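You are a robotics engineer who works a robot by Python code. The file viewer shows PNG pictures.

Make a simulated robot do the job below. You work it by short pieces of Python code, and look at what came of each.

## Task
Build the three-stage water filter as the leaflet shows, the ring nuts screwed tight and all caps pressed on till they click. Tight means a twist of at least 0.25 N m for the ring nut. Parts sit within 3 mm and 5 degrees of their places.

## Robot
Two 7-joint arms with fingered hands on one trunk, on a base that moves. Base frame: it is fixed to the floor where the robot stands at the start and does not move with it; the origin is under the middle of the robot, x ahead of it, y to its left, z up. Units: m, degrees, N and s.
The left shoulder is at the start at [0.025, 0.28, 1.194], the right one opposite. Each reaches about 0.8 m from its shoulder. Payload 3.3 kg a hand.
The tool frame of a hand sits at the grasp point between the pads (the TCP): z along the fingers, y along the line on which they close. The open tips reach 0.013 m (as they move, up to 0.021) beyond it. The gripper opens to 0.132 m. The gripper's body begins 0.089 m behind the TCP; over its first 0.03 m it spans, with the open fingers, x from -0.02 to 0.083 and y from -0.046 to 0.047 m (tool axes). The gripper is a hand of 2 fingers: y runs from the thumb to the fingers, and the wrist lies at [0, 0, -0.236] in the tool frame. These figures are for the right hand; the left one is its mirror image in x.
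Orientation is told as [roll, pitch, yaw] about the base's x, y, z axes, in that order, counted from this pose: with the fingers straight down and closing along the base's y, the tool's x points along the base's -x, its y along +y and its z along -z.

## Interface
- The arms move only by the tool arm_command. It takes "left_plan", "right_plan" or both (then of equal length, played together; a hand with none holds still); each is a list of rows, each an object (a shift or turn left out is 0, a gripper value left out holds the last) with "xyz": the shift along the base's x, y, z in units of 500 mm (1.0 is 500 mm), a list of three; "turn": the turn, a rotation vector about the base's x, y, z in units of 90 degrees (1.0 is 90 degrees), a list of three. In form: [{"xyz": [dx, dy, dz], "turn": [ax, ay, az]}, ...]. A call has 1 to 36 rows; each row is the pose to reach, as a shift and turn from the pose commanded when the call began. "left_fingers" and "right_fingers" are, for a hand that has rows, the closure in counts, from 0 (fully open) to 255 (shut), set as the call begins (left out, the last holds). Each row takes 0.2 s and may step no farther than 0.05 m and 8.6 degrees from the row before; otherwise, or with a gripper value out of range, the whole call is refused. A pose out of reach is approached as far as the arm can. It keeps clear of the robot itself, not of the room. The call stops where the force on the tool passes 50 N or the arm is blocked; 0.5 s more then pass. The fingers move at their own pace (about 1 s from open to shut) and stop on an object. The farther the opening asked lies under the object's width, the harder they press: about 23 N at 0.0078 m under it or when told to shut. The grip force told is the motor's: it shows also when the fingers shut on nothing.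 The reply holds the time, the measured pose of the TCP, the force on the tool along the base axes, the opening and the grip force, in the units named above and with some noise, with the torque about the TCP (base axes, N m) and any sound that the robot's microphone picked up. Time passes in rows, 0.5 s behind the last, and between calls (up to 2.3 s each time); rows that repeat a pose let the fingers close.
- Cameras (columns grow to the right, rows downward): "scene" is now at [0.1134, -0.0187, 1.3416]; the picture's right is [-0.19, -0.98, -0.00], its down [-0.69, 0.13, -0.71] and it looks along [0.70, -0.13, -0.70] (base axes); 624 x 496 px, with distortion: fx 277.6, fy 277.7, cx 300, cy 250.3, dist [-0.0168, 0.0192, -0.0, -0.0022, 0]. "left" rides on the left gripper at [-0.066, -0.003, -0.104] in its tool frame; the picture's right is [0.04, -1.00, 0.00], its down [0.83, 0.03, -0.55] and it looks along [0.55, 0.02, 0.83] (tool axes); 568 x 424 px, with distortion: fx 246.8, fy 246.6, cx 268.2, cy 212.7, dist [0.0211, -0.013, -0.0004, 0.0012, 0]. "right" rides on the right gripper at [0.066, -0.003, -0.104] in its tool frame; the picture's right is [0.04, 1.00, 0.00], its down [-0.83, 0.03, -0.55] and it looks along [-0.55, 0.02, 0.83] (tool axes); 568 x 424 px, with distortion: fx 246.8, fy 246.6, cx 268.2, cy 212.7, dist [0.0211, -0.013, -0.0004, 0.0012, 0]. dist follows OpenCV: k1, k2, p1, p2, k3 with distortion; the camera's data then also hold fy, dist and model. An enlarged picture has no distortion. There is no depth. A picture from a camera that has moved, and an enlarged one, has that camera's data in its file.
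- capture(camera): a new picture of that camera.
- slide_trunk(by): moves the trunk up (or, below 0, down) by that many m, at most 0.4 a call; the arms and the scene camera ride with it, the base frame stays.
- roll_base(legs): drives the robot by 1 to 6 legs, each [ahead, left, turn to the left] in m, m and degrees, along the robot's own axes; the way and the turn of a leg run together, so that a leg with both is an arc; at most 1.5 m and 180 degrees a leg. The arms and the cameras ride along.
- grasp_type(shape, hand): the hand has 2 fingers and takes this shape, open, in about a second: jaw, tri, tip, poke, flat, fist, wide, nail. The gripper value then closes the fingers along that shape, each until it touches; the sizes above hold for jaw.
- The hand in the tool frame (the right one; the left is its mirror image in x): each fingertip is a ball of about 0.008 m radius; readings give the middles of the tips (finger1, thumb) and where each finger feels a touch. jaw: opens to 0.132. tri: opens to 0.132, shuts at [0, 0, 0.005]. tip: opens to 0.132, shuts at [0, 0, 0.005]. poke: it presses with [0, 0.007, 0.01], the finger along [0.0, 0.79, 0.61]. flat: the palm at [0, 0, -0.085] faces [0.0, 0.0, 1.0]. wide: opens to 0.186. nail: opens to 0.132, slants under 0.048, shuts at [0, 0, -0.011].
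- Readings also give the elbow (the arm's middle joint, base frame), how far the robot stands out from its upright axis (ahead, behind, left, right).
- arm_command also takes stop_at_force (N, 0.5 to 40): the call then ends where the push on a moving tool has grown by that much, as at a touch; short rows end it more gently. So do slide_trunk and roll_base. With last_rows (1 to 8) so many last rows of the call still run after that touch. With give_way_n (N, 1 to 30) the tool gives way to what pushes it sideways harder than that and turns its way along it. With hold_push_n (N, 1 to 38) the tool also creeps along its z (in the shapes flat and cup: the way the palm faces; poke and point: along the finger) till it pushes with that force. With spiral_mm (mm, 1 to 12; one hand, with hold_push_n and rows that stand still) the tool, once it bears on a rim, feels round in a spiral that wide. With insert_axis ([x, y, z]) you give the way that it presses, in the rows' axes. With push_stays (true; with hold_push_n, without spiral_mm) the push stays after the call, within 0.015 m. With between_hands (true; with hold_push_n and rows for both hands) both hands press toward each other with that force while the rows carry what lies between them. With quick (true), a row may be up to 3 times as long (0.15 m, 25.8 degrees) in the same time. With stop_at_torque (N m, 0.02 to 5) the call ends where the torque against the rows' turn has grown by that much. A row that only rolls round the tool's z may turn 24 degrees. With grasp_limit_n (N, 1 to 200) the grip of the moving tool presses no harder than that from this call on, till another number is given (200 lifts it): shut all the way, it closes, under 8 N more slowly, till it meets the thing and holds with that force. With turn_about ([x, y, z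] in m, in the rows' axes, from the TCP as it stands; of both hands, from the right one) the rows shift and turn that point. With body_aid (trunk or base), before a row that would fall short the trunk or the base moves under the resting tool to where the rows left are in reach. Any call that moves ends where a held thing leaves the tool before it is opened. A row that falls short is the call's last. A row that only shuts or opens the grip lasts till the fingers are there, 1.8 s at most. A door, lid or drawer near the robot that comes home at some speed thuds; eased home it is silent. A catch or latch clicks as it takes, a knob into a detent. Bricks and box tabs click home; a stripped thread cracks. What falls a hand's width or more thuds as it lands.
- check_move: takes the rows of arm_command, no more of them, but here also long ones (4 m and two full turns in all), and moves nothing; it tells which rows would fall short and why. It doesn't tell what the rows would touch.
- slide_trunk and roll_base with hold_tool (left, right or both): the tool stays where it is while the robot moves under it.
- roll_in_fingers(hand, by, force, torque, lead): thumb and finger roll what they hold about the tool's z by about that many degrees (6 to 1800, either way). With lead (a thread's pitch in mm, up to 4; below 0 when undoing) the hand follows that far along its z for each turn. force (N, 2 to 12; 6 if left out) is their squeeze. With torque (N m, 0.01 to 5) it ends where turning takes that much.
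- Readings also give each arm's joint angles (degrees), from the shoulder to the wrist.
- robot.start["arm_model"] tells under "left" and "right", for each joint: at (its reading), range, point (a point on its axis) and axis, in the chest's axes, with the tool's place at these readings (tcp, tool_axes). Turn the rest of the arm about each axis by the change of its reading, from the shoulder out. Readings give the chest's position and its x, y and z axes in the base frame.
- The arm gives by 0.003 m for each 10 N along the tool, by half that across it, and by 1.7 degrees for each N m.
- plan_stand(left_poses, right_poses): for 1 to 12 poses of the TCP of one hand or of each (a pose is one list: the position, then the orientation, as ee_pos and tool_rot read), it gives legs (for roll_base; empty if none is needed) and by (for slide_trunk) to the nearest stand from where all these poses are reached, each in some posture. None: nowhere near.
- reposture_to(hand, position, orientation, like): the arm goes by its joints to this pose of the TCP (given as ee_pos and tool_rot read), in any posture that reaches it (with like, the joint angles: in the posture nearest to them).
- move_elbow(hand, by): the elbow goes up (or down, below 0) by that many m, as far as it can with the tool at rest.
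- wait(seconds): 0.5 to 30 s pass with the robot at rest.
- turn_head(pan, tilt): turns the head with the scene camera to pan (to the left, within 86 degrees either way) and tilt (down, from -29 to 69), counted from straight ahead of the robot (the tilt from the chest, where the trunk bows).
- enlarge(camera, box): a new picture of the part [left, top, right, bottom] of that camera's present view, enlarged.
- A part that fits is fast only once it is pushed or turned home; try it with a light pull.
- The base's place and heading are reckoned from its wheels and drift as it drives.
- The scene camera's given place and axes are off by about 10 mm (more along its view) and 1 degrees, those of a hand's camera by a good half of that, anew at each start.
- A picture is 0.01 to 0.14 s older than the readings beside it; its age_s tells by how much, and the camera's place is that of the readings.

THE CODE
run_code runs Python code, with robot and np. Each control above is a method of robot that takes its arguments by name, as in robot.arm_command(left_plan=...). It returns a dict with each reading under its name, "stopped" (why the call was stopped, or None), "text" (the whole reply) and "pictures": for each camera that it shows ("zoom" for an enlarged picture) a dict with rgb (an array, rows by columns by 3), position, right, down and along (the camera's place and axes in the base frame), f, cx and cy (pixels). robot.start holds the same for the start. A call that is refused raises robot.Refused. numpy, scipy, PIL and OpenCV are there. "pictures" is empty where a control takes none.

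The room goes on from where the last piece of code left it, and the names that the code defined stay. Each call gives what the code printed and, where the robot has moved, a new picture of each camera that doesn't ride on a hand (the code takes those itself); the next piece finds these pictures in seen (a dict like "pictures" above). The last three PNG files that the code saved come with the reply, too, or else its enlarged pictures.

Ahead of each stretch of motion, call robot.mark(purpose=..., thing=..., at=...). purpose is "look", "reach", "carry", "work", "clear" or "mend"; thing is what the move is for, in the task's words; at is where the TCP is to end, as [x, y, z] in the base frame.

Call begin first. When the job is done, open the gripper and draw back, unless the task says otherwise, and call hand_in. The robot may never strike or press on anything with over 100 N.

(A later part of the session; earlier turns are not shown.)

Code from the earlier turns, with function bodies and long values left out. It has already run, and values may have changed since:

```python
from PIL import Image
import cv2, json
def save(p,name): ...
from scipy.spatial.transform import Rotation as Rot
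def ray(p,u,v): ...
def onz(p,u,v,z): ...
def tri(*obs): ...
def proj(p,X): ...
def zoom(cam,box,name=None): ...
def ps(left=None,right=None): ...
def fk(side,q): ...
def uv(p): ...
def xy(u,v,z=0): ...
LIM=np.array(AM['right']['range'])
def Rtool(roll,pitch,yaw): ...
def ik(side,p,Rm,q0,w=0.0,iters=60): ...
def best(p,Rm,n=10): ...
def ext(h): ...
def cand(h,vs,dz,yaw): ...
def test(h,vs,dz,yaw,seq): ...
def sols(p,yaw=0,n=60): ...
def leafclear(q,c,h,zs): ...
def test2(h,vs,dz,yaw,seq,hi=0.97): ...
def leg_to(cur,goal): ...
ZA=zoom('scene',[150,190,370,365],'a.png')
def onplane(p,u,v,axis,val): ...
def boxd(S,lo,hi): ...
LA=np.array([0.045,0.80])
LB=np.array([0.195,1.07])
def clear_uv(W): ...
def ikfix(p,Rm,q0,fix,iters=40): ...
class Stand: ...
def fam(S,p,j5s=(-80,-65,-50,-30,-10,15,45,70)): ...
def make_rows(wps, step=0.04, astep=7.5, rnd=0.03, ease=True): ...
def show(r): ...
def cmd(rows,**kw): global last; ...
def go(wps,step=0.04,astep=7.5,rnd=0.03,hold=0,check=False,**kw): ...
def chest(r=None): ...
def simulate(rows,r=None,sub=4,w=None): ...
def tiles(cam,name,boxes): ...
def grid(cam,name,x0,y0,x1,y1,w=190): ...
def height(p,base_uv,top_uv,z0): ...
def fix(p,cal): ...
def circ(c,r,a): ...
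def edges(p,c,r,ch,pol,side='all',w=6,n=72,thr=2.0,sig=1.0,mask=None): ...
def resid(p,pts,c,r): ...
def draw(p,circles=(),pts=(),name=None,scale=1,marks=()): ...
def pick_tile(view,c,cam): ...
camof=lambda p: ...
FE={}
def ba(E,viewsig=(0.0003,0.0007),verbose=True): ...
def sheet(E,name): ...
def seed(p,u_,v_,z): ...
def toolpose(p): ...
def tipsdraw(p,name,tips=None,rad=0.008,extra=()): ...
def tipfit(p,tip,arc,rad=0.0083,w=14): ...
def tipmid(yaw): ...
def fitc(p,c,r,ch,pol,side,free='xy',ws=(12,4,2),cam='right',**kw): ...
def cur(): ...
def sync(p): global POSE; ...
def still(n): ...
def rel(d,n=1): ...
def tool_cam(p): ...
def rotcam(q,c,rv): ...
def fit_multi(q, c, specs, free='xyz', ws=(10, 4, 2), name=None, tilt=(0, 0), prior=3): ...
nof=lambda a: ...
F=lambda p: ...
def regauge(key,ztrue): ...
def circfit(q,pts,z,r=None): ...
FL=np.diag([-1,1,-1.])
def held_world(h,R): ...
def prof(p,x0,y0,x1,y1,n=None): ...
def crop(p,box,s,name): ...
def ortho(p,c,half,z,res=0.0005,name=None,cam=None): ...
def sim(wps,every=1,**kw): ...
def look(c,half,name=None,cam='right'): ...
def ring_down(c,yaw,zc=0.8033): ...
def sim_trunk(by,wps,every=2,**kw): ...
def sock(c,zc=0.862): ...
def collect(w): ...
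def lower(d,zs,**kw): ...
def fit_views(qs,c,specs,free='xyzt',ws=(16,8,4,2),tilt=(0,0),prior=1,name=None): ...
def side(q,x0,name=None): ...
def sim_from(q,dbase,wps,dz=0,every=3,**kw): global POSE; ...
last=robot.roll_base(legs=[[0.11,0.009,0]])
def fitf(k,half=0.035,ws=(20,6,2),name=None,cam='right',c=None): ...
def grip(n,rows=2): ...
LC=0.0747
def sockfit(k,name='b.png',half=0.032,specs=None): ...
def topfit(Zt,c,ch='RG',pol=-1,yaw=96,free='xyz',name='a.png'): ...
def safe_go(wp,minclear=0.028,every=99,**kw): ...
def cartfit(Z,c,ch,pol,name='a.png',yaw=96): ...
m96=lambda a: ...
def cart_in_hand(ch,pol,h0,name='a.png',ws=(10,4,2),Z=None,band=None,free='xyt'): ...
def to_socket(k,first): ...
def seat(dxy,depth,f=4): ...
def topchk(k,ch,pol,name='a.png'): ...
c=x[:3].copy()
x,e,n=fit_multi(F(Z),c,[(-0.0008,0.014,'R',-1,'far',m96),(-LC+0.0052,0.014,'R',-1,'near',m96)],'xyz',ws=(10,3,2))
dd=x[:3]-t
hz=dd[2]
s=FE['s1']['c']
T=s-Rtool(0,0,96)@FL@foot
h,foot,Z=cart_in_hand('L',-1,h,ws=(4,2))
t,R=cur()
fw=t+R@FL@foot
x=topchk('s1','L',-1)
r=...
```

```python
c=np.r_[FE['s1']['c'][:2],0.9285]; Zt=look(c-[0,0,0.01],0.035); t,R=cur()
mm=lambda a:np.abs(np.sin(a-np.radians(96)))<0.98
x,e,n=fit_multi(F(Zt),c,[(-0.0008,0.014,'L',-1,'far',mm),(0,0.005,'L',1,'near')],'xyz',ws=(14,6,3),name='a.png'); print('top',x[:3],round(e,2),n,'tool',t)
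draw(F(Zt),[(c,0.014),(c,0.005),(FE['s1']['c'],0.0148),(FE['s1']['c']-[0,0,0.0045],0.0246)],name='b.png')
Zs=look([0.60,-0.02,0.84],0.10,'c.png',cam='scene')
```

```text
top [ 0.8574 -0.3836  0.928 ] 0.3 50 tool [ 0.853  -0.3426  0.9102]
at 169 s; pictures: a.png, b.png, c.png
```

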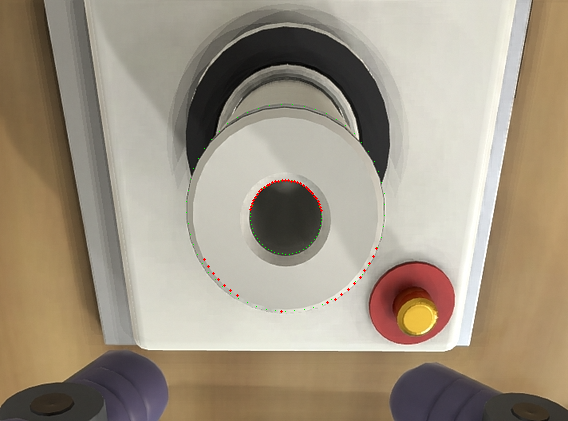

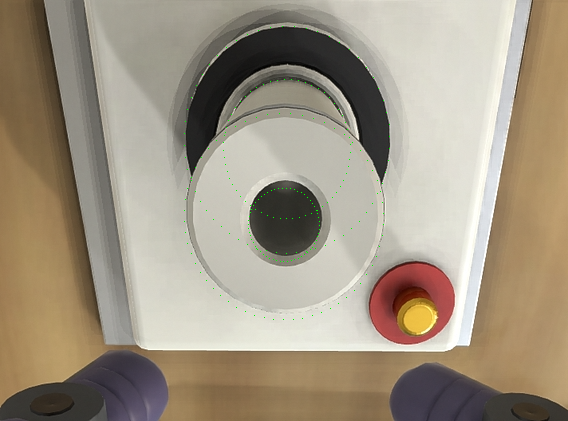

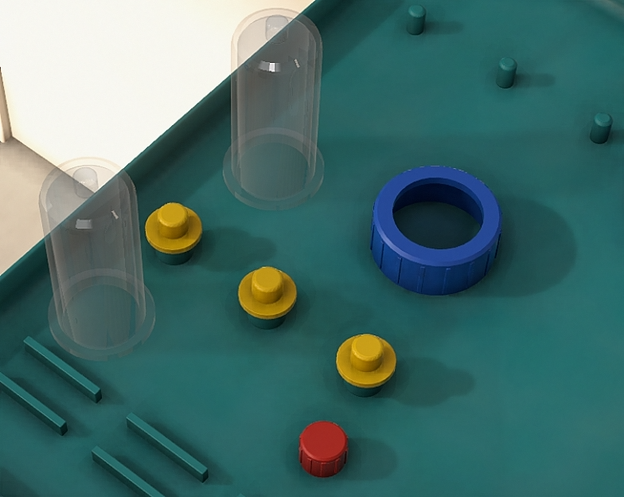

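```python
old=np.array([-0.0001,0.002,0])
def sideview(p,c,half=0.03,z0=0.80,z1=0.84,res=0.0001):
    q=F(p); v=(np.array(c)-q['position'])[:2]; v/=np.linalg.norm(v); s=np.array([v[1],-v[0],0])
    g=np.arange(-half,half,res); zz=np.arange(z1,z0,-res); G,Zz=np.meshgrid(g,zz)
    P_=np.array([c[0],c[1],0])+G.ravel()[:,None]*s+Zz.ravel()[:,None]*np.array([0,0,1.]); x=proj(q,P_).astype(np.float32)
    im=cv2.remap(p['rgb'],x[:,0].reshape(G.shape),x[:,1].reshape(G.shape),cv2.INTER_CUBIC); st_=int(round(0.005/res))
    for i in range(0,im.shape[0],st_): im[i,::5]=(255,0,255)
    for i in range(0,im.shape[1],st_): im[::5,i]=(255,0,255)
    return im
y2=FE['y2']['c']+old; y1=FE['y1']['c']+old
pa=pick_tile('v8',y2,'right'); pb=pick_tile('v9',y2,'right'); pc=pick_tile('v1',y2,'right')
Image.fromarray(np.vstack([np.hstack([sideview(pa,y2),sideview(pc,y2)]),np.hstack([sideview(pa,y1),sideview(pb,y2)])])).save('a.png')
kn=fit_views([F(pc),F(pick_tile('v0',y2,'right'))],y2+[0,0,0.009],[(0,0.005,'L',-1,'near')],'z',ws=(8,4,2),name='b.png'); print(kn)
```

```text
Traceback (most recent call last):
  File "code122", line 13, in <module>
    Image.fromarray(np.vstack([np.hstack([sideview(pa,y2),sideview(pc,y2)]),np.hstack([sideview(pa,y1),sideview(pb,y2)])])).save('a.png')
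                                          ~~~~~~~~^^^^^^^
  File "code122", line 4, in sideview
    q=F(p); v=(np.array(c)-q['position'])[:2]; v/=np.linalg.norm(v); s=np.array([v[1],-v[0],0])
  File "code48", line 2, in <lambda>
    F=lambda p:fix(p,CAL[camof(p)])
                         ~~~~~^^^
  File "code31", line 55, in <lambda>
    camof=lambda p:'scene' if p['rgb'].shape[1]==624 else 'right'
                              ~^^^^^^^
TypeError: 'NoneType' object is not subscriptable
at 169 s; pictures: none, as the robot has not moved
```

```python
LIMH=LIM.copy()
LIM[4]=[-77,77]; LIM[1]=[-20,144]
y2=FE['y2']['c'].copy(); print(y2)
robot.mark(purpose='reach',thing='yellow plug',at=[y2[0],y2[1],0.834])
r=safe_go([([0.815,-0.20,0.905],70),([0.72,-0.105,0.905],42),([0.60,-0.072,0.885],12),([y2[0],y2[1],0.858],6)],rnd=0.04,hold=1,right_fingers=205); print(r['right_fingertips'])
Z=look(y2,0.025,'a.png'); t,R=cur(); print(t)
Zs=look(y2+[-0.005,0.055,0],0.03,cam='scene')
Z1=look(FE['y1']['c'],0.025,'b.png')
save(robot.capture(camera='right')['pictures']['right'],'c.png')
```

```text
[ 0.5843 -0.07    0.8208]
rows 14 min clear [0.051 0.215 0.172] err 0.0 end q [ 73.  60. -96. 108. -73. -15. 131.]
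t 172.4 pos [ 0.5862 -0.0709  0.8602] rot [-0.5, -0.2, 5.8] F [0.3, 0.1, 0.0] T [0.02, 0.03, -0.01] gap 0.0254 gf 0.1
   q [72.4, 60.3, -94.3, 108.4, -73.9, -14.7, 131.0] elbow uv [ 0.306 -0.311  1.231] stopped None
   > right joints allow a turn about the tool's z of: [40.0, -310.0]
[[0.0001, 0.0218, 0.0057], [0.0004, -0.0207, 0.0044]]
[ 0.5854 -0.0701  0.8601]
at 172 s; pictures: scene, a.png, b.png, c.png
```

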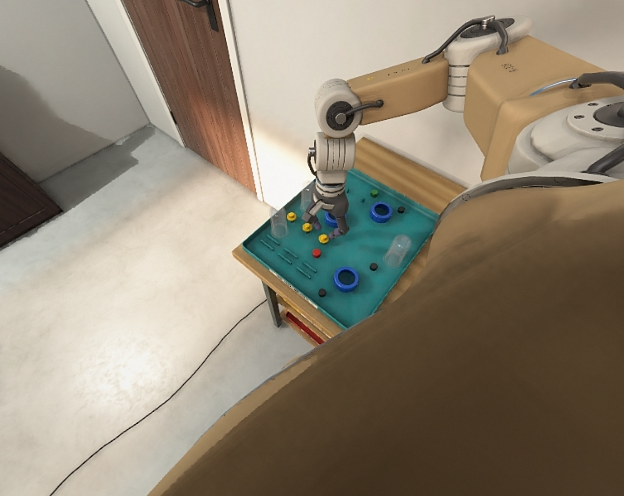

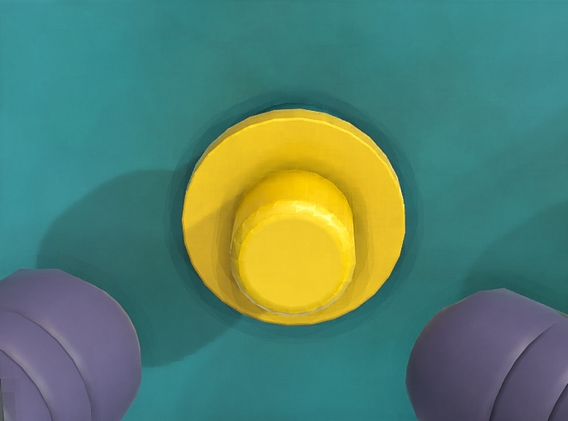

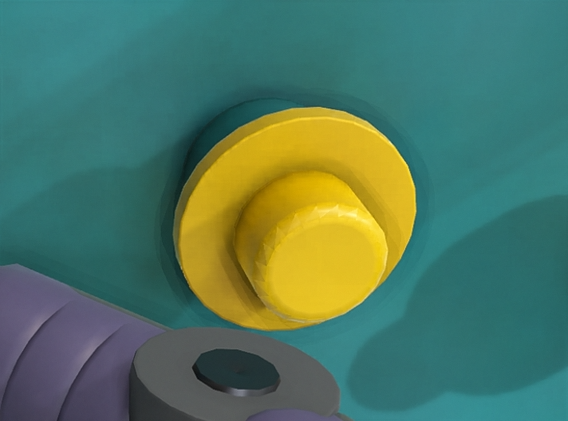

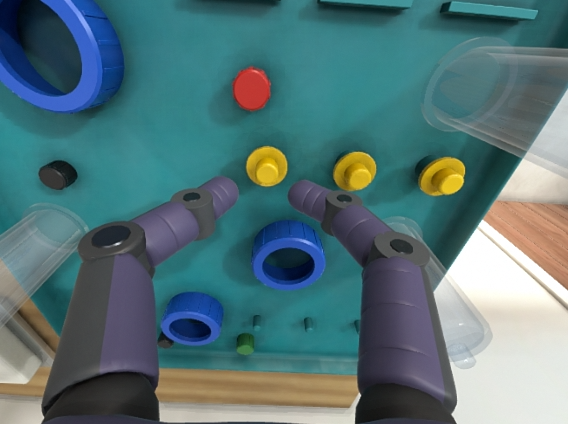

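```python
PL=[(0,0.013,'Y',-1,'far',lambda a:np.abs(np.sin(a-np.radians(6)))>0.55),(-0.003,0.013,'Y',-1,'near')]
for p,c in ((Z,y2),(Z1,FE['y1']['c'])):
    x,e,n=fit_multi(F(p),c,PL,'xy',ws=(25,6,3)); print(x,e,n)
    print(' free z',fit_multi(F(p),x[:3],PL,'xyz',ws=(6,3)))
    if p is Z: c2=x[:3].copy()
    else: c1=x[:3].copy()
ims=[]
for p,c in ((Z,c2),(Z1,c1)):
    ims.append(draw(F(p),[(c,0.013),(c,0.007),(c+[0,0,0.0085],0.007),(c+[0,0,0.010],0.0055)],scale=2))
Image.fromarray(np.hstack(ims)).save('a.png')
```

```text
[ 0.5858 -0.0686  0.8208  0.      0.    ] 0.20021359827585639 49
 free z (array([ 0.5859, -0.0686,  0.8208,  0.    ,  0.    ]), 0.1846263457610182, 49)
[ 0.5812 -0.0125  0.8208  0.      0.    ] 0.2028504194634234 50
 free z (array([ 0.5813, -0.0124,  0.8207,  0.    ,  0.    ]), 0.17834174290084862, 49)
at 172 s; pictures: none, as the robot has not moved
```

```python
Image.fromarray(np.hstack([im[150:720,300:900] for im in ims])).save('d.png')
```

```text
at 172 s; pictures: d.png
```

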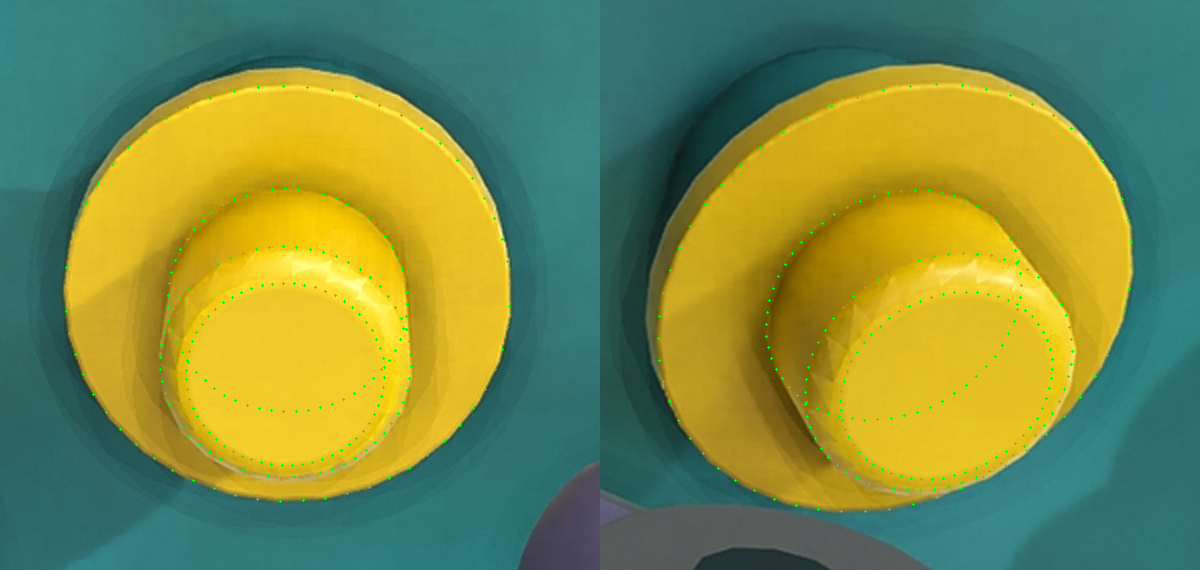

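```python
NEU=np.array([0.0008,0.0005,0])   # neutral grip point in the flipped tool frame
def plug_fit(c,yaw=6,free='xyz',name='a.png',ws=(20,6,3),half=0.025):
    Z=look(c,half)
    sp=[(0,0.013,'Y',-1,'far',lambda a:np.abs(np.sin(a-np.radians(yaw)))>0.55),(-0.003,0.013,'Y',-1,'near')]
    x,e,n=fit_multi(F(Z),c,sp,free,ws=ws,name=name); t,R=cur(); h=FL@R.T@(x[:3]-t); print('plug',x[:3],round(e,2),n,'in tool',h); return x[:3],h
T=c2-Rtool(0,0,6)@FL@NEU
r=go([([T[0],T[1],0.845],6),([T[0],T[1],0.8338],6)],step=0.015,rnd=0.004,hold=1)
x,h=plug_fit(c2)
```

```text
t 173.3 pos [ 0.5852 -0.0672  0.8343] rot [0.2, 0.0, 5.9] F [-0.1, -0.5, -0.2] T [0.05, 0.01, 0.02] gap 0.0254 gf 0.0
   q [68.6, 59.0, -95.2, 104.9, -69.1, -17.1, 127.9] elbow uv [ 0.301 -0.308  1.217] stopped None
   > right joints allow a turn about the tool's z of: [40.0, -310.0]
plug [ 0.5845 -0.0689  0.82  ] 0.15 51 in tool [ 0.0019 -0.0004 -0.0137]
at 173 s; pictures: scene, a.png
```

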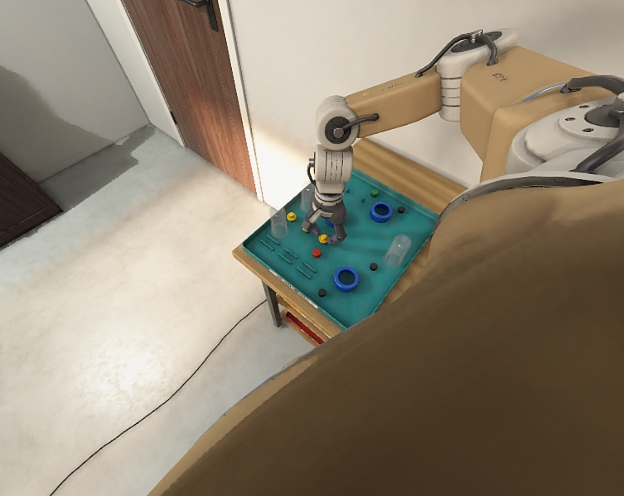

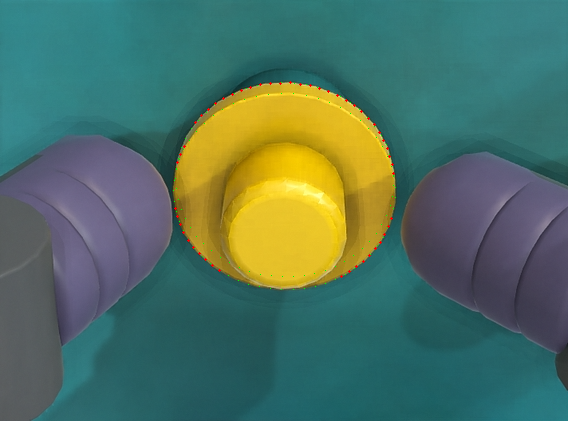

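```python
def nudge_grip(h,target,force,yaw,n=2,gain=1.0):
    d=Rtool(0,0,yaw)@FL@(np.array(h)-target)*gain
    return cmd(rel(d)*n,right_fingers=255,grasp_limit_n=force)
r=nudge_grip(h,np.array([0.001,0.0003,-0.0131]),3,6); print(r['right_fingertips'])
x,h=plug_fit(x,name='b.png')
robot.mark(purpose='carry',thing='yellow plug',at=[0.8827,-0.557,0.944])
r=cmd(rel([0,0,0.024],2))
t,R=cur(); x,h=plug_fit(t+R@FL@h)
```

```text
t 174.2 pos [ 0.5844 -0.0694  0.8352] rot [0.3, 0.0, 5.9] F [0.6, -0.8, 4.0] T [0.04, 0.0, 0.0] gap 0.008 gf 1.9
   q [68.5, 59.2, -95.2, 105.0, -68.9, -17.2, 127.6] elbow uv [ 0.3   -0.309  1.214] stopped None
   > right_touch: [[-0.0007, 0.0117, 0.0121], [-0.0001, -0.0094, 0.0096]]
   > right joints allow a turn about the tool's z of: [40.0, -310.0]
[[0.0006, 0.0149, 0.0057], [0.0005, -0.0144, 0.0055]]
plug [ 0.585  -0.069   0.8206] 0.19 30 in tool [ 0.0012  0.0003 -0.0136]
t 175.2 pos [ 0.5848 -0.07    0.8571] rot [0.2, 0.0, 5.9] F [0.3, -0.5, -0.5] T [0.02, -0.02, 0.0] gap 0.0088 gf 3.5
   q [72.7, 60.6, -95.9, 108.8, -72.0, -15.3, 130.7] elbow uv [ 0.304 -0.308  1.23 ] stopped None
   > right_touch: [[-0.0003, 0.0109, 0.0113], [-0.0004, -0.0078, 0.0069]]
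   > right joints allow a turn about the tool's z of: [40.0, -310.0]
plug [ 0.5867 -0.0694  0.8423] 0.42 31 in tool [ 0.0013  0.0008 -0.0146]
at 175 s; pictures: scene, b.png, a.png
```

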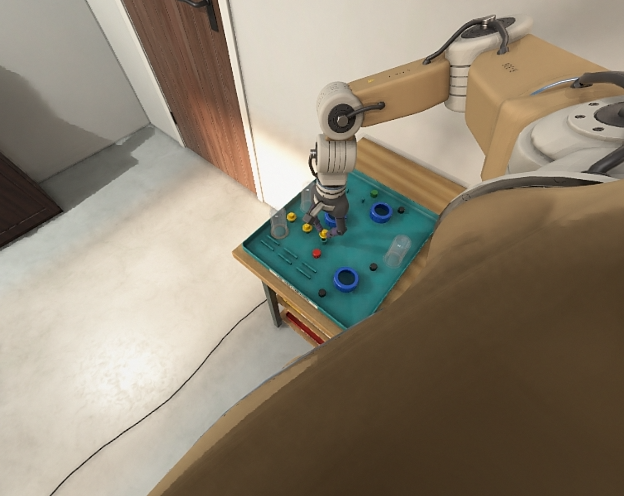

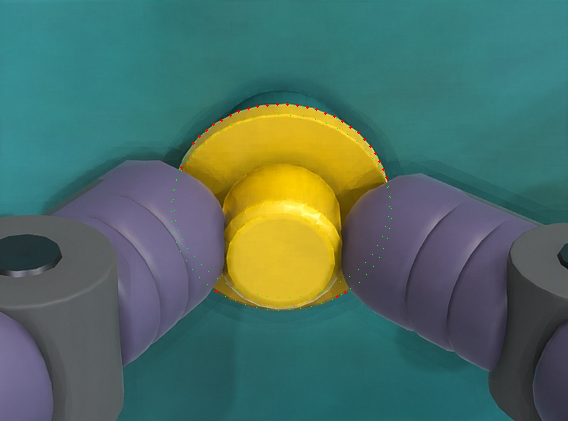

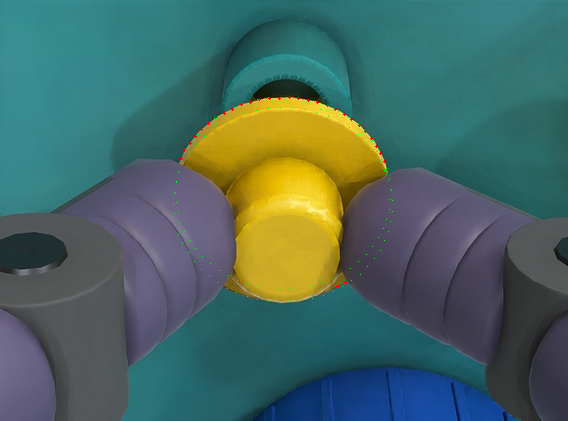

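```python
def plug_path(k,first,yaw=6):
    s=FE[k]['c']; T=s-Rtool(0,0,yaw)@FL@h
    wp=first+[([0.82,-0.185,0.90],yaw)]
    if k!='s1': wp+=[([0.902,-0.345,0.905],yaw)]
    wp+=[([s[0]+0.045,s[1]+0.035,0.925],yaw),([s[0]+0.033,s[1]+0.008,0.966],yaw),([T[0],T[1],0.965],yaw)]
    return wp
wp=plug_path('s3',[([0.60,-0.072,0.91],6),([0.70,-0.11,0.925],6)])
o=sim(wp,every=2,rnd=0.025)
```

```text
0 [ 76.  63. -95. 111. -76. -13. 132.] 0.0 [0.111 0.346 0.202] [ 0.31  -0.316  1.242]
2 [  88.   74. -102.  114.  -77.   -7.  124.] 0.0 [0.087 0.346 0.199] [ 0.332 -0.365  1.274]
4 [  92.   86. -105.  110.  -77.   -5.  107.] 0.0 [0.084 0.344 0.186] [ 0.343 -0.425  1.278]
6 [  91.   95. -107.  101.  -73.   -3.   90.] 0.0 [0.085 0.329 0.175] [ 0.342 -0.472  1.276]
8 [  89.  103. -108.   94.  -71.   -1.   74.] 0.0 [0.085 0.296 0.166] [ 0.335 -0.515  1.277]
10 [  87.  113. -107.   89.  -69.    2.   61.] 0.0 [0.082 0.257 0.16 ] [ 0.32  -0.56   1.282]
12 [  84.  119. -108.   81.  -67.    7.   47.] 0.0 [0.075 0.23  0.162] [ 0.305 -0.59   1.29 ]
14 [  81.  126. -109.   76.  -65.   12.   35.] 0.0 [0.064 0.202 0.167] [ 0.286 -0.619  1.301]
16 [  78.  130. -114.   65.  -62.   21.   23.] 0.0 [0.057 0.189 0.172] [ 0.275 -0.632  1.308]
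18 [  72.  140. -109.   72.  -64.   23.   19.] 0.0 [0.027 0.144 0.192] [ 0.239 -0.663  1.34 ]
19 [  73.  143. -109.   77.  -64.   20.   20.] 0.0 [0.029 0.136 0.179] [ 0.225 -0.673  1.343]
20 min clear [0.027 0.136 0.16 ] every row is in reach
at 175 s; pictures: scene
```

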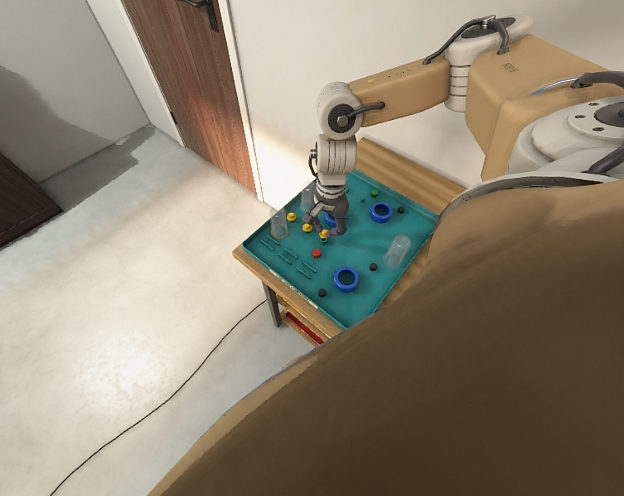

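```python
r=go(wp,rnd=0.025,hold=1)
t,R=cur()
Z=look(t+R@FL@np.array([0,0,-0.022]),0.024); t,R=cur(); print(t)
ct=np.r_[FE['s3']['c'][:2],0.9285]; pw=t+R@FL@h
draw(F(Z),[(ct,0.014),(pw,0.013)],name='a.png',scale=1)
```

```text
t 179.6 pos [ 0.8815 -0.558   0.9669] rot [0.2, -0.1, 5.9] F [0.3, -0.7, -0.1] T [0.01, 0.0, 0.04] gap 0.0095 gf 2.9
   q [66.3, 142.4, -113.2, 80.5, -54.1, 24.8, 26.6] elbow uv [ 0.225 -0.665  1.361] stopped None
   > right_touch: [[-0.0012, 0.0085, 0.0057], [0.0002, -0.0067, 0.0057]]
   > right joints allow a turn about the tool's z of: [160.0, -240.0]
[ 0.8818 -0.5581  0.9647]
at 180 s; pictures: scene, a.png
```

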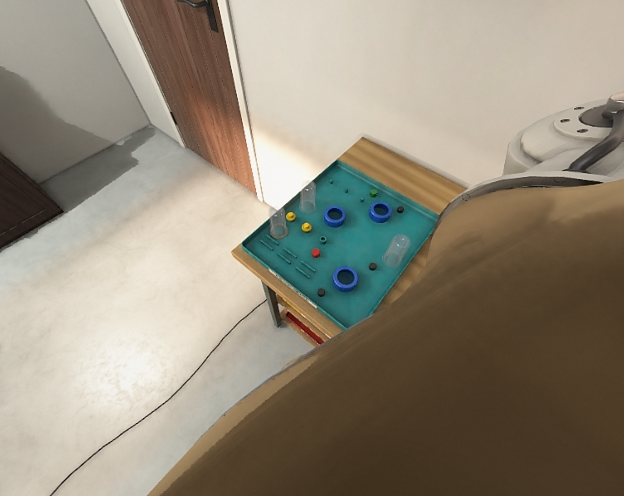

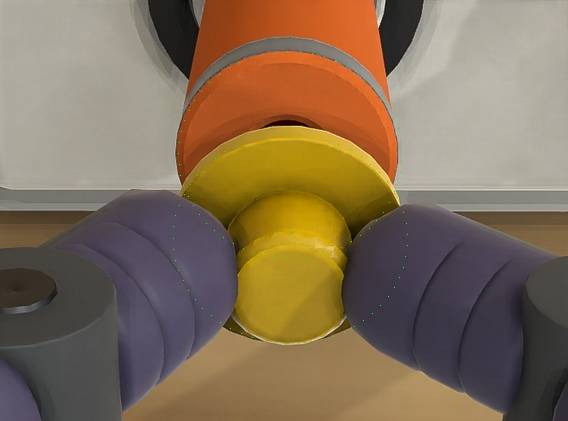

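```python
def plug_in_hand(Z,h0,name='a.png',ws=(10,4,2)):
    sp=[(-0.003,0.013,'GR',0,'near',lambda a:np.abs(np.sin(a))<0.93),(0.0085,0.007,'L',-1,'far',lambda a:np.abs(np.sin(a))<0.75),(0,0.013,'L',0,'near',lambda a:np.abs(np.sin(a))<0.8)]
    sp[0]=(-0.003,0.013,'G',-1,'near',sp[0][5]) if PLBG=='dark' else (-0.003,0.013,'Y',-1,'near',sp[0][5])
    x,e,n=fit_multi(tool_cam(Z),h0[:3],sp[:2],'xyt',ws=ws,name=name,prior=2,tilt=h0[3:] if len(h0)>3 else (0,0))
    tip=x[:3]+Rot.from_rotvec([x[3],x[4],0]).apply([0,0,-0.014]); print('flange',x[:3],'tilt',np.degrees(x[3:]),'tip',tip,round(e,2),n); return x,tip
PLBG='dark'
hp,tip=plug_in_hand(Z,np.r_[h[:2],-0.0146])
m6=lambda a:np.abs(np.sin(a-np.radians(6)))<0.95
x,e,n=fit_multi(F(Z),ct,[(-0.0052,0.014,'RG',1,'near',m6),(-0.0025,0.014,'RG',-1,'near',m6)],'xy',ws=(5,3,2),name='b.png'); print(x,e,n)
x1,e,n=fit_multi(F(Z),ct,[(-0.0052,0.014,'RG',1,'near',m6)],'xy',ws=(5,3,2)); print(x1,e,n)
print('tip',t+R@FL@tip,'flange',t+R@FL@hp[:3])
```

```text
flange [ 0.0014  0.0006 -0.0146] tilt [-0.3334  3.1823] tip [ 0.0006  0.0005 -0.0286] 0.24 29
[ 0.8826 -0.5578  0.9285  0.      0.    ] 0.16044241465487996 29
[ 0.8826 -0.5578  0.9285  0.      0.    ] 0.16054457912403414 28
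tip [ 0.8824 -0.5574  0.9361] flange [ 0.8831 -0.5573  0.9501]
at 180 s; pictures: a.png, b.png
```

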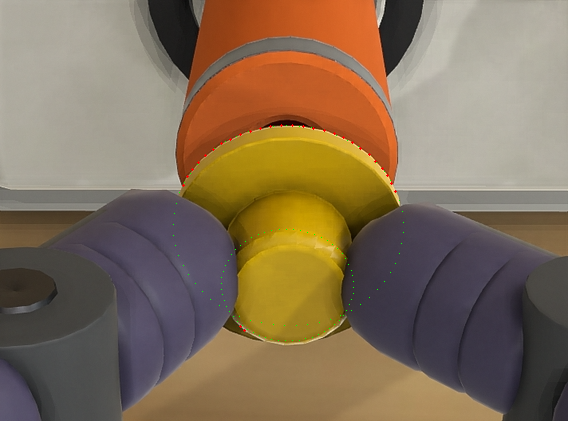

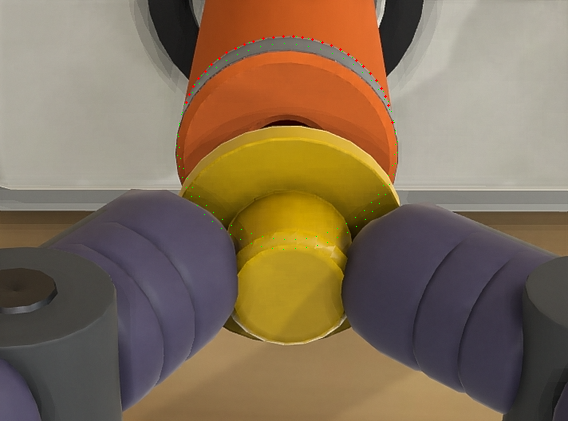

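```python
robot.mark(purpose='work',thing='yellow plug',at=[0.8827,-0.5578,0.945])
d=np.array([0.0003,-0.0004,0])
rows=[{'xyz':((d+[0,0,-z])/0.5).tolist()} for z in (0.002,0.004,0.004,0.004,0.004,0.004,0.004,0.004)]
r=cmd(rows,hold_push_n=5)
t,R=cur(); Z=look(t+R@FL@np.array([0,0,-0.018]),0.024,'b.png'); t,R=cur(); print(t)
hp,tip=plug_in_hand(Z,hp); print(t+R@FL@hp[:3])
```

```text
t 181.7 pos [ 0.8828 -0.5586  0.9508] rot [0.2, 0.0, 5.9] F [0.8, 0.1, -0.1] T [0.0, -0.01, 0.01] gap 0.0095 gf 2.8
   q [68.6, 141.4, -115.7, 79.4, -53.0, 23.7, 26.5] elbow uv [ 0.231 -0.664  1.353] stopped None
   > right_mean force: [0.09, -0.15, 0.03]
   > right_touch: [[-0.0015, 0.0085, 0.007], [0.0001, -0.0067, 0.0065]]
   > right joints allow a turn about the tool's z of: [160.0, -240.0]
[ 0.8802 -0.5574  0.9493]
flange [ 0.0014  0.0006 -0.0146] tilt [-1.4586  3.5216] tip [ 0.0005  0.0002 -0.0286] 0.16 28
[ 0.8815 -0.5567  0.9347]
at 182 s; pictures: scene, b.png, a.png
```

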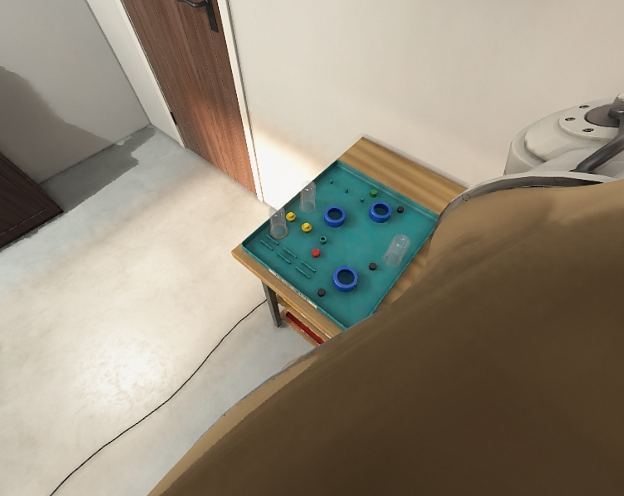

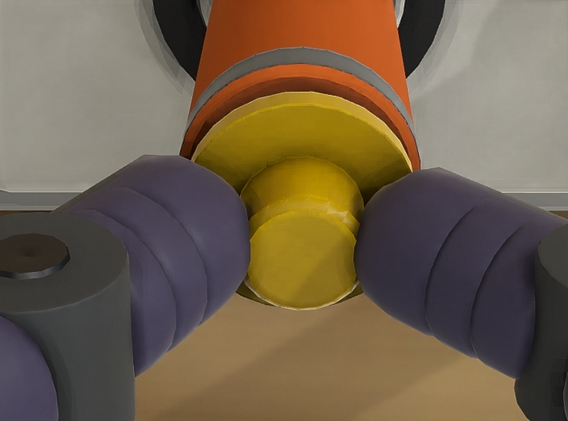

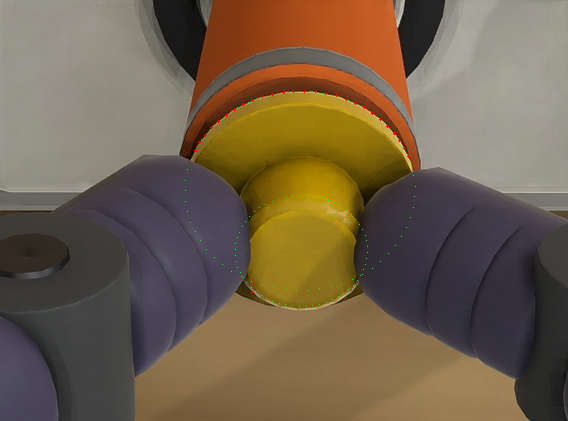

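```python
r=cmd(still(7),hold_push_n=10)
t,R=cur(); Z=look(t+R@FL@np.array([0,0,-0.018]),0.024,'b.png'); t,R=cur(); print(t)
```

```text
t 183.4 pos [ 0.8821 -0.5594  0.9444] rot [0.1, -0.1, 5.9] F [2.0, -0.7, 10.4] T [-0.03, -0.01, -0.01] gap 0.011 gf 3.2
   q [69.6, 140.8, -116.8, 78.7, -52.5, 23.2, 26.4] elbow uv [ 0.235 -0.663  1.345] stopped None
   > right_mean force: [0.34, 0.01, 5.89]
   > right_touch: [[-0.0021, 0.0089, 0.0078], [-0.0005, -0.0098, 0.008]]
   > right joints allow a turn about the tool's z of: [160.0, -240.0]
[ 0.8823 -0.558   0.9439]
at 183 s; pictures: scene, b.png
```

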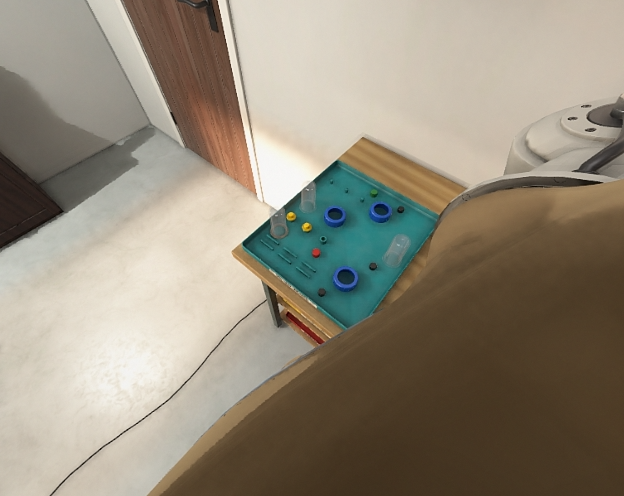

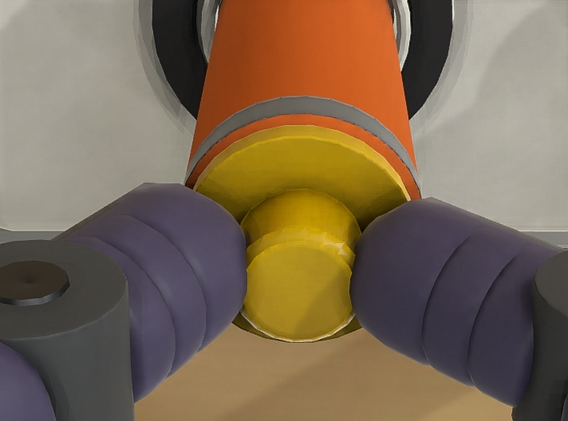

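```python
robot.mark(purpose='clear',thing='yellow plug',at=[0.925,-0.545,0.945])
r=cmd(rel([0,0,0.009])*2,right_fingers=205)
robot.mark(purpose='look',thing='shelf above the elbow',at=last['right_ee_pos'])
last=robot.turn_head(pan=-86,tilt=10); show(last)
S5=robot.capture(camera='scene')['pictures']['scene']; el=np.array(last['right_elbow']); print(S5['position'],proj(F(S5),el))
c=proj(F(S5),el)[0]; Ze=zoom('scene',[c[0]-90,c[1]-90,c[0]+90,c[1]+53],'a.png')
t,R=cur(); Z=look(np.r_[FE['s3']['c'][:2],0.93],0.024,'b.png')
```

```text
t 184.3 pos [ 0.8805 -0.5575  0.9484] rot [0.2, -0.1, 5.9] F [-0.7, -0.1, 0.3] T [0.01, 0.0, 0.02] gap 0.0248 gf 0.1
   q [68.8, 141.3, -115.9, 79.3, -52.9, 23.6, 26.5] elbow uv [ 0.233 -0.663  1.35 ] stopped None
   > right joints allow a turn about the tool's z of: [160.0, -240.0]
t 185.8 pos [ 0.8806 -0.5576  0.9482] rot [0.2, 0.0, 5.9] F [0.3, -0.3, 0.4] T [0.02, -0.03, -0.02] gap 0.0255 gf 0.0
   q [68.8, 141.3, -115.9, 79.3, -52.9, 23.6, 26.5] elbow uv [ 0.233 -0.663  1.35 ] stopped None
[ 0.3174 -0.3618  1.4936] [[462.4929 306.0367]]
at 186 s; pictures: scene, a.png, b.png
```

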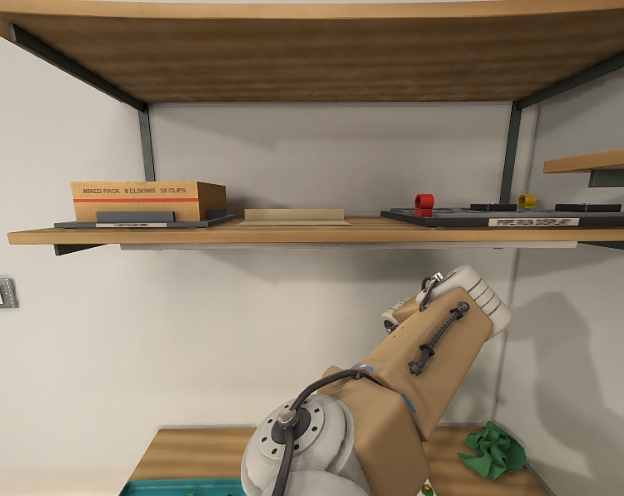

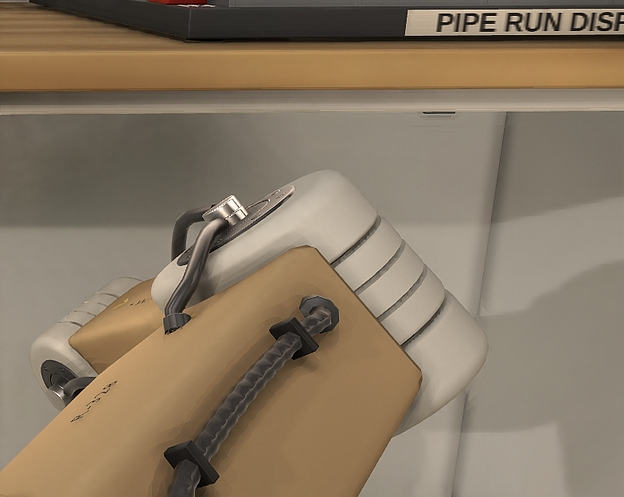

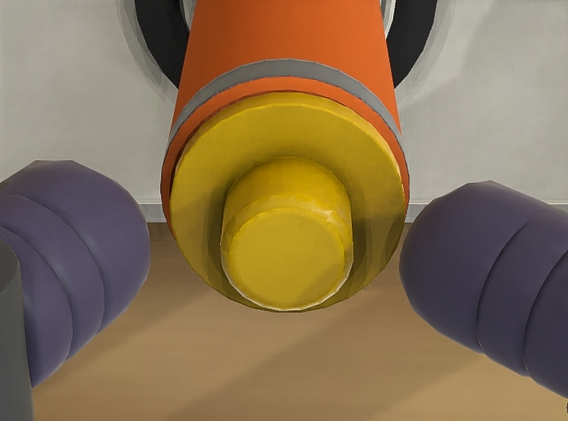

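```python
X,e=tri((F(Ze),189,41),(F(ZA),243,155)); print('tray corner',uv(X),e)
X,e=tri((F(Ze),404,37),(F(ZA),382,145)); print('label',uv(X),e)
for u_ in (0.27,0.285,0.30):
    print(u_,'front bottom',onplane(F(Ze),300,89,'u',u_),onplane(F(ZA),250,191,'u',u_))
for u_ in (0.30,0.33,0.36,0.40,0.45,0.5):
    print(u_,'lamp bottom',onplane(F(Ze),300,112,'u',u_),onplane(F(ZA),250,205,'u',u_),'ends',onplane(F(S5),121,249,'u',u_)[1],onplane(F(S5),576,247,'u',u_)[1])
o,d=ray(F(Ze),327,170); tt=(el-o)@d; print('elbow top',uv(o+tt*d),'centre',uv(el), proj(F(Ze),el))
Zl=zoom('scene',[90,215,194,298],'a.png'); Zr=zoom('scene',[520,205,624,288],'b.png')
```

```text
tray corner [ 0.3118 -0.641   1.4521] [0.0003, 0.0003]
label [ 0.3087 -0.7401  1.4539] [0.0006, 0.0006]
0.27 front bottom [ 0.27   -0.6701  1.4356] [ 0.27   -0.6394  1.4356]
0.285 front bottom [ 0.285  -0.6793  1.4332] [ 0.285  -0.6413  1.4324]
0.3 front bottom [ 0.3    -0.6885  1.4307] [ 0.3    -0.6432  1.4293]
0.3 lamp bottom [ 0.3    -0.6896  1.42  ] [ 0.3    -0.6427  1.4195] ends -0.16304391463664816 -0.8802765723809606
0.33 lamp bottom [ 0.33   -0.7082  1.4144] [ 0.33   -0.6464  1.4127] ends -0.14440999050026798 -0.9122403485753934
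0.36 lamp bottom [ 0.36   -0.7267  1.4087] [ 0.36   -0.6501  1.4058] ends -0.12577606636388772 -0.9442041247698263
0.4 lamp bottom [ 0.4    -0.7514  1.4012] [ 0.4    -0.655   1.3967] ends -0.10093083418204735 -0.9868224930290702
0.45 lamp bottom [ 0.45   -0.7822  1.3918] [ 0.45   -0.6612  1.3853] ends -0.06987429395474704 -1.0400954533531248
0.5 lamp bottom [ 0.5    -0.8131  1.3823] [ 0.5    -0.6674  1.3739] ends -0.03881775372744674 -1.0933684136771795
elbow top [ 0.2439 -0.6686  1.4066] centre [ 0.2332 -0.6631  1.3502] [[314.7317 312.3771]]
at 186 s; pictures: a.png, b.png
```

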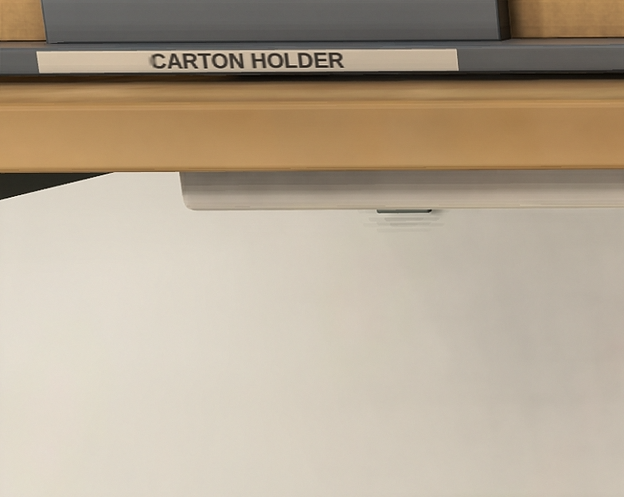

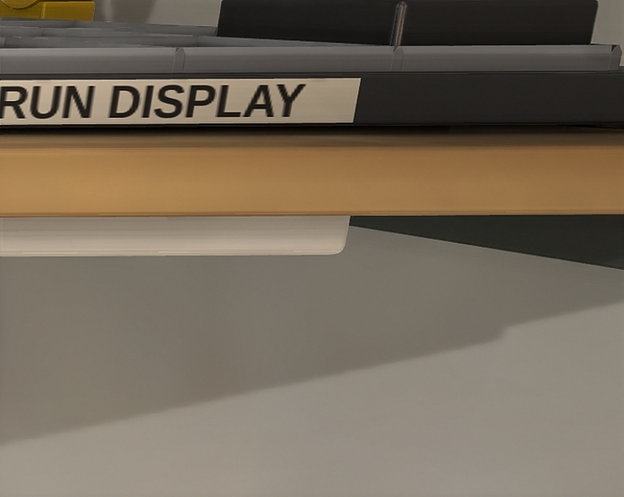

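```python
def Rlean(lean,yaw=6,az=6):
    ax=np.array([-np.sin(np.radians(az)),np.cos(np.radians(az)),0])
    return Rot.from_rotvec(-ax*np.radians(lean)).as_matrix()@Rtool(0,0,yaw)
def clear_uv(W):
    S=np.vstack([np.linspace(W[i],W[i+1],8) for i in range(len(W)-1)])
    d1=min(boxd(S,[0.275,-1.1,1.433],[0.7,0.1,1.6]).min(),boxd(S,[0.295,-0.93,1.413],[0.36,-0.12,1.44]).min())
    d2=boxd(S,[-1.0,-1.1,1.50],[0.3,-0.77,1.56]).min()
    t=np.clip(((S[:,[0,2]]-LA)@(LB-LA))/((LB-LA)@(LB-LA)),0,1); c=LA+t[:,None]*(LB-LA)
    d3=np.linalg.norm(S-np.stack([c[:,0],np.clip(S[:,1],-1.0,-0.565),c[:,1]],1),axis=1).min()
    return np.array([d1,d2,d3])-0.06
LB=np.array([0.19,1.09])
def posture(p,Rm,j5,db=(0,0,0)):
    c,M=chest(); c=c+np.array(db)
    q,ok=ikfix(M.T@(np.array(p)-c),M.T@Rm,[75,130,-110,90,j5,10,30],{4:j5})
    W=np.array([uv(c+M@x_) for x_ in fk('right',q)[2][1:]]); return q.round(0),ok,clear_uv(W).round(3),W[2].round(3)
for db in ((0,0,0),(0.011,-0.11,0)):
  print('base',db)
  for k in ('s1','s2','s3'):
    for lean,z in ((0,0.962),(12,0.962),(20,0.962),(30,0.99),(40,0.99)):
        print(k,lean,z,*posture(np.r_[FE[k]['c'][:2],z],Rlean(lean),-55,db))
```

```text
base (0, 0, 0)
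s1 0 0.962 [ 57. 130. -95. 103. -55.  13.  61.] True [-0.015  0.142  0.181] [ 0.278 -0.614  1.371]
s1 12 0.962 [ 66. 137. -98. 117. -55.  -6.  64.] True [0.008 0.126 0.145] [ 0.253 -0.649  1.359]
s1 20 0.962 [  72.  141. -101.  124.  -55.  -19.   65.] True [0.03  0.127 0.12 ] [ 0.238 -0.668  1.343]
s1 30 0.99 [  73.  146. -100.  134.  -55.  -31.   68.] True [0.043 0.117 0.098] [ 0.217 -0.684  1.346]
s1 40 0.99 [  85.  151. -107.  140.  -55.  -48.   61.] True [0.095 0.153 0.065] [ 0.192 -0.707  1.297]
s2 0 0.962 [  63.  138. -105.   95.  -55.   17.   44.] True [0.005 0.12  0.178] [ 0.249 -0.65   1.367]
s2 12 0.962 [  73.  149. -104.  109.  -55.   -1.   45.] True [0.041 0.112 0.14 ] [ 0.205 -0.691  1.347]
s2 20 0.962 [  80.  155. -104.  116.  -55.  -13.   42.] True [0.074 0.128 0.114] [ 0.173 -0.714  1.321]
s2 30 0.99 [  85.  165. -100.  125.  -55.  -23.   39.] True [0.09  0.141 0.09 ] [ 0.129 -0.732  1.303]
s2 40 0.99 [101. 176. -98. 130. -55. -35.  25.] True [0.133 0.215 0.053] [ 0.075 -0.736  1.227]
s3 0 0.962 [  67.  141. -113.   80.  -55.   24.   27.] True [0.019 0.117 0.179] [ 0.235 -0.667  1.356]
s3 12 0.962 [  77.  155. -107.   94.  -55.    6.   25.] True [0.057 0.115 0.143] [ 0.175 -0.71   1.335]
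s3 20 0.962 [  84.  164. -104.  101.  -55.   -5.   21.] True [0.089 0.138 0.117] [ 0.134 -0.73   1.306]
s3 30 0.99 [ 90. 174. -97. 110. -55. -12.  17.] True [0.097 0.162 0.093] [ 0.082 -0.741  1.28 ]
s3 40 0.99 [105. 184. -89. 115. -55. -21.   4.] True [0.141 0.224 0.056] [ 0.033 -0.732  1.208]
base (0.011, -0.11, 0)
s1 0 0.962 [ 40. 117. -75. 103. -55.  13.  78.] True [-0.019  0.116  0.171] [ 0.316 -0.65   1.372]
s1 12 0.962 [ 46. 120. -78. 117. -55.  -6.  86.] True [-0.018  0.105  0.145] [ 0.309 -0.668  1.371]
s1 20 0.962 [ 46. 119. -80. 124. -55. -19.  92.] True [-0.016  0.106  0.12 ] [ 0.31  -0.668  1.369]
s1 30 0.99 [ 33. 122. -71. 134. -55. -31. 104.] True [-0.045  0.1    0.098] [ 0.306 -0.648  1.398]
s1 40 0.99 [  4. 118. -56. 140. -55. -49. 123.] True [-0.049  0.156  0.065] [ 0.318 -0.578  1.402]
s2 0 0.962 [ 55. 127. -92. 103. -55.  13.  64.] True [-0.018  0.082  0.174] [ 0.288 -0.709  1.371]
s2 12 0.962 [ 63. 133. -95. 116. -55.  -6.  69.] True [-0.001  0.081  0.14 ] [ 0.267 -0.742  1.361]
s2 20 0.962 [ 69. 136. -99. 124. -55. -19.  70.] True [0.015 0.092 0.114] [ 0.257 -0.758  1.349]
s2 30 0.99 [ 68. 140. -97. 134. -55. -32.  75.] True [0.017 0.082 0.09 ] [ 0.242 -0.77   1.358]
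s2 40 0.99 [  77.  141. -106.  140.  -55.  -50.   73.] True [0.048 0.116 0.053] [ 0.234 -0.785  1.324]
s3 0 0.962 [  62.  136. -103.   96.  -55.   16.   48.] True [-0.001  0.074  0.176] [ 0.258 -0.751  1.367]
s3 12 0.962 [  72.  145. -103.  110.  -55.   -2.   49.] True [0.035 0.091 0.143] [ 0.218 -0.792  1.349]
s3 20 0.962 [  79.  152. -104.  117.  -55.  -14.   47.] True [0.066 0.114 0.117] [ 0.19  -0.815  1.326]
s3 30 0.99 [  83.  160. -100.  127.  -55.  -25.   45.] True [0.084 0.129 0.093] [ 0.15  -0.835  1.311]
s3 40 0.99 [  99.  171. -100.  132.  -55.  -38.   32.] True [0.129 0.186 0.056] [ 0.099 -0.846  1.237]
at 186 s; pictures: none, as the robot has not moved
```

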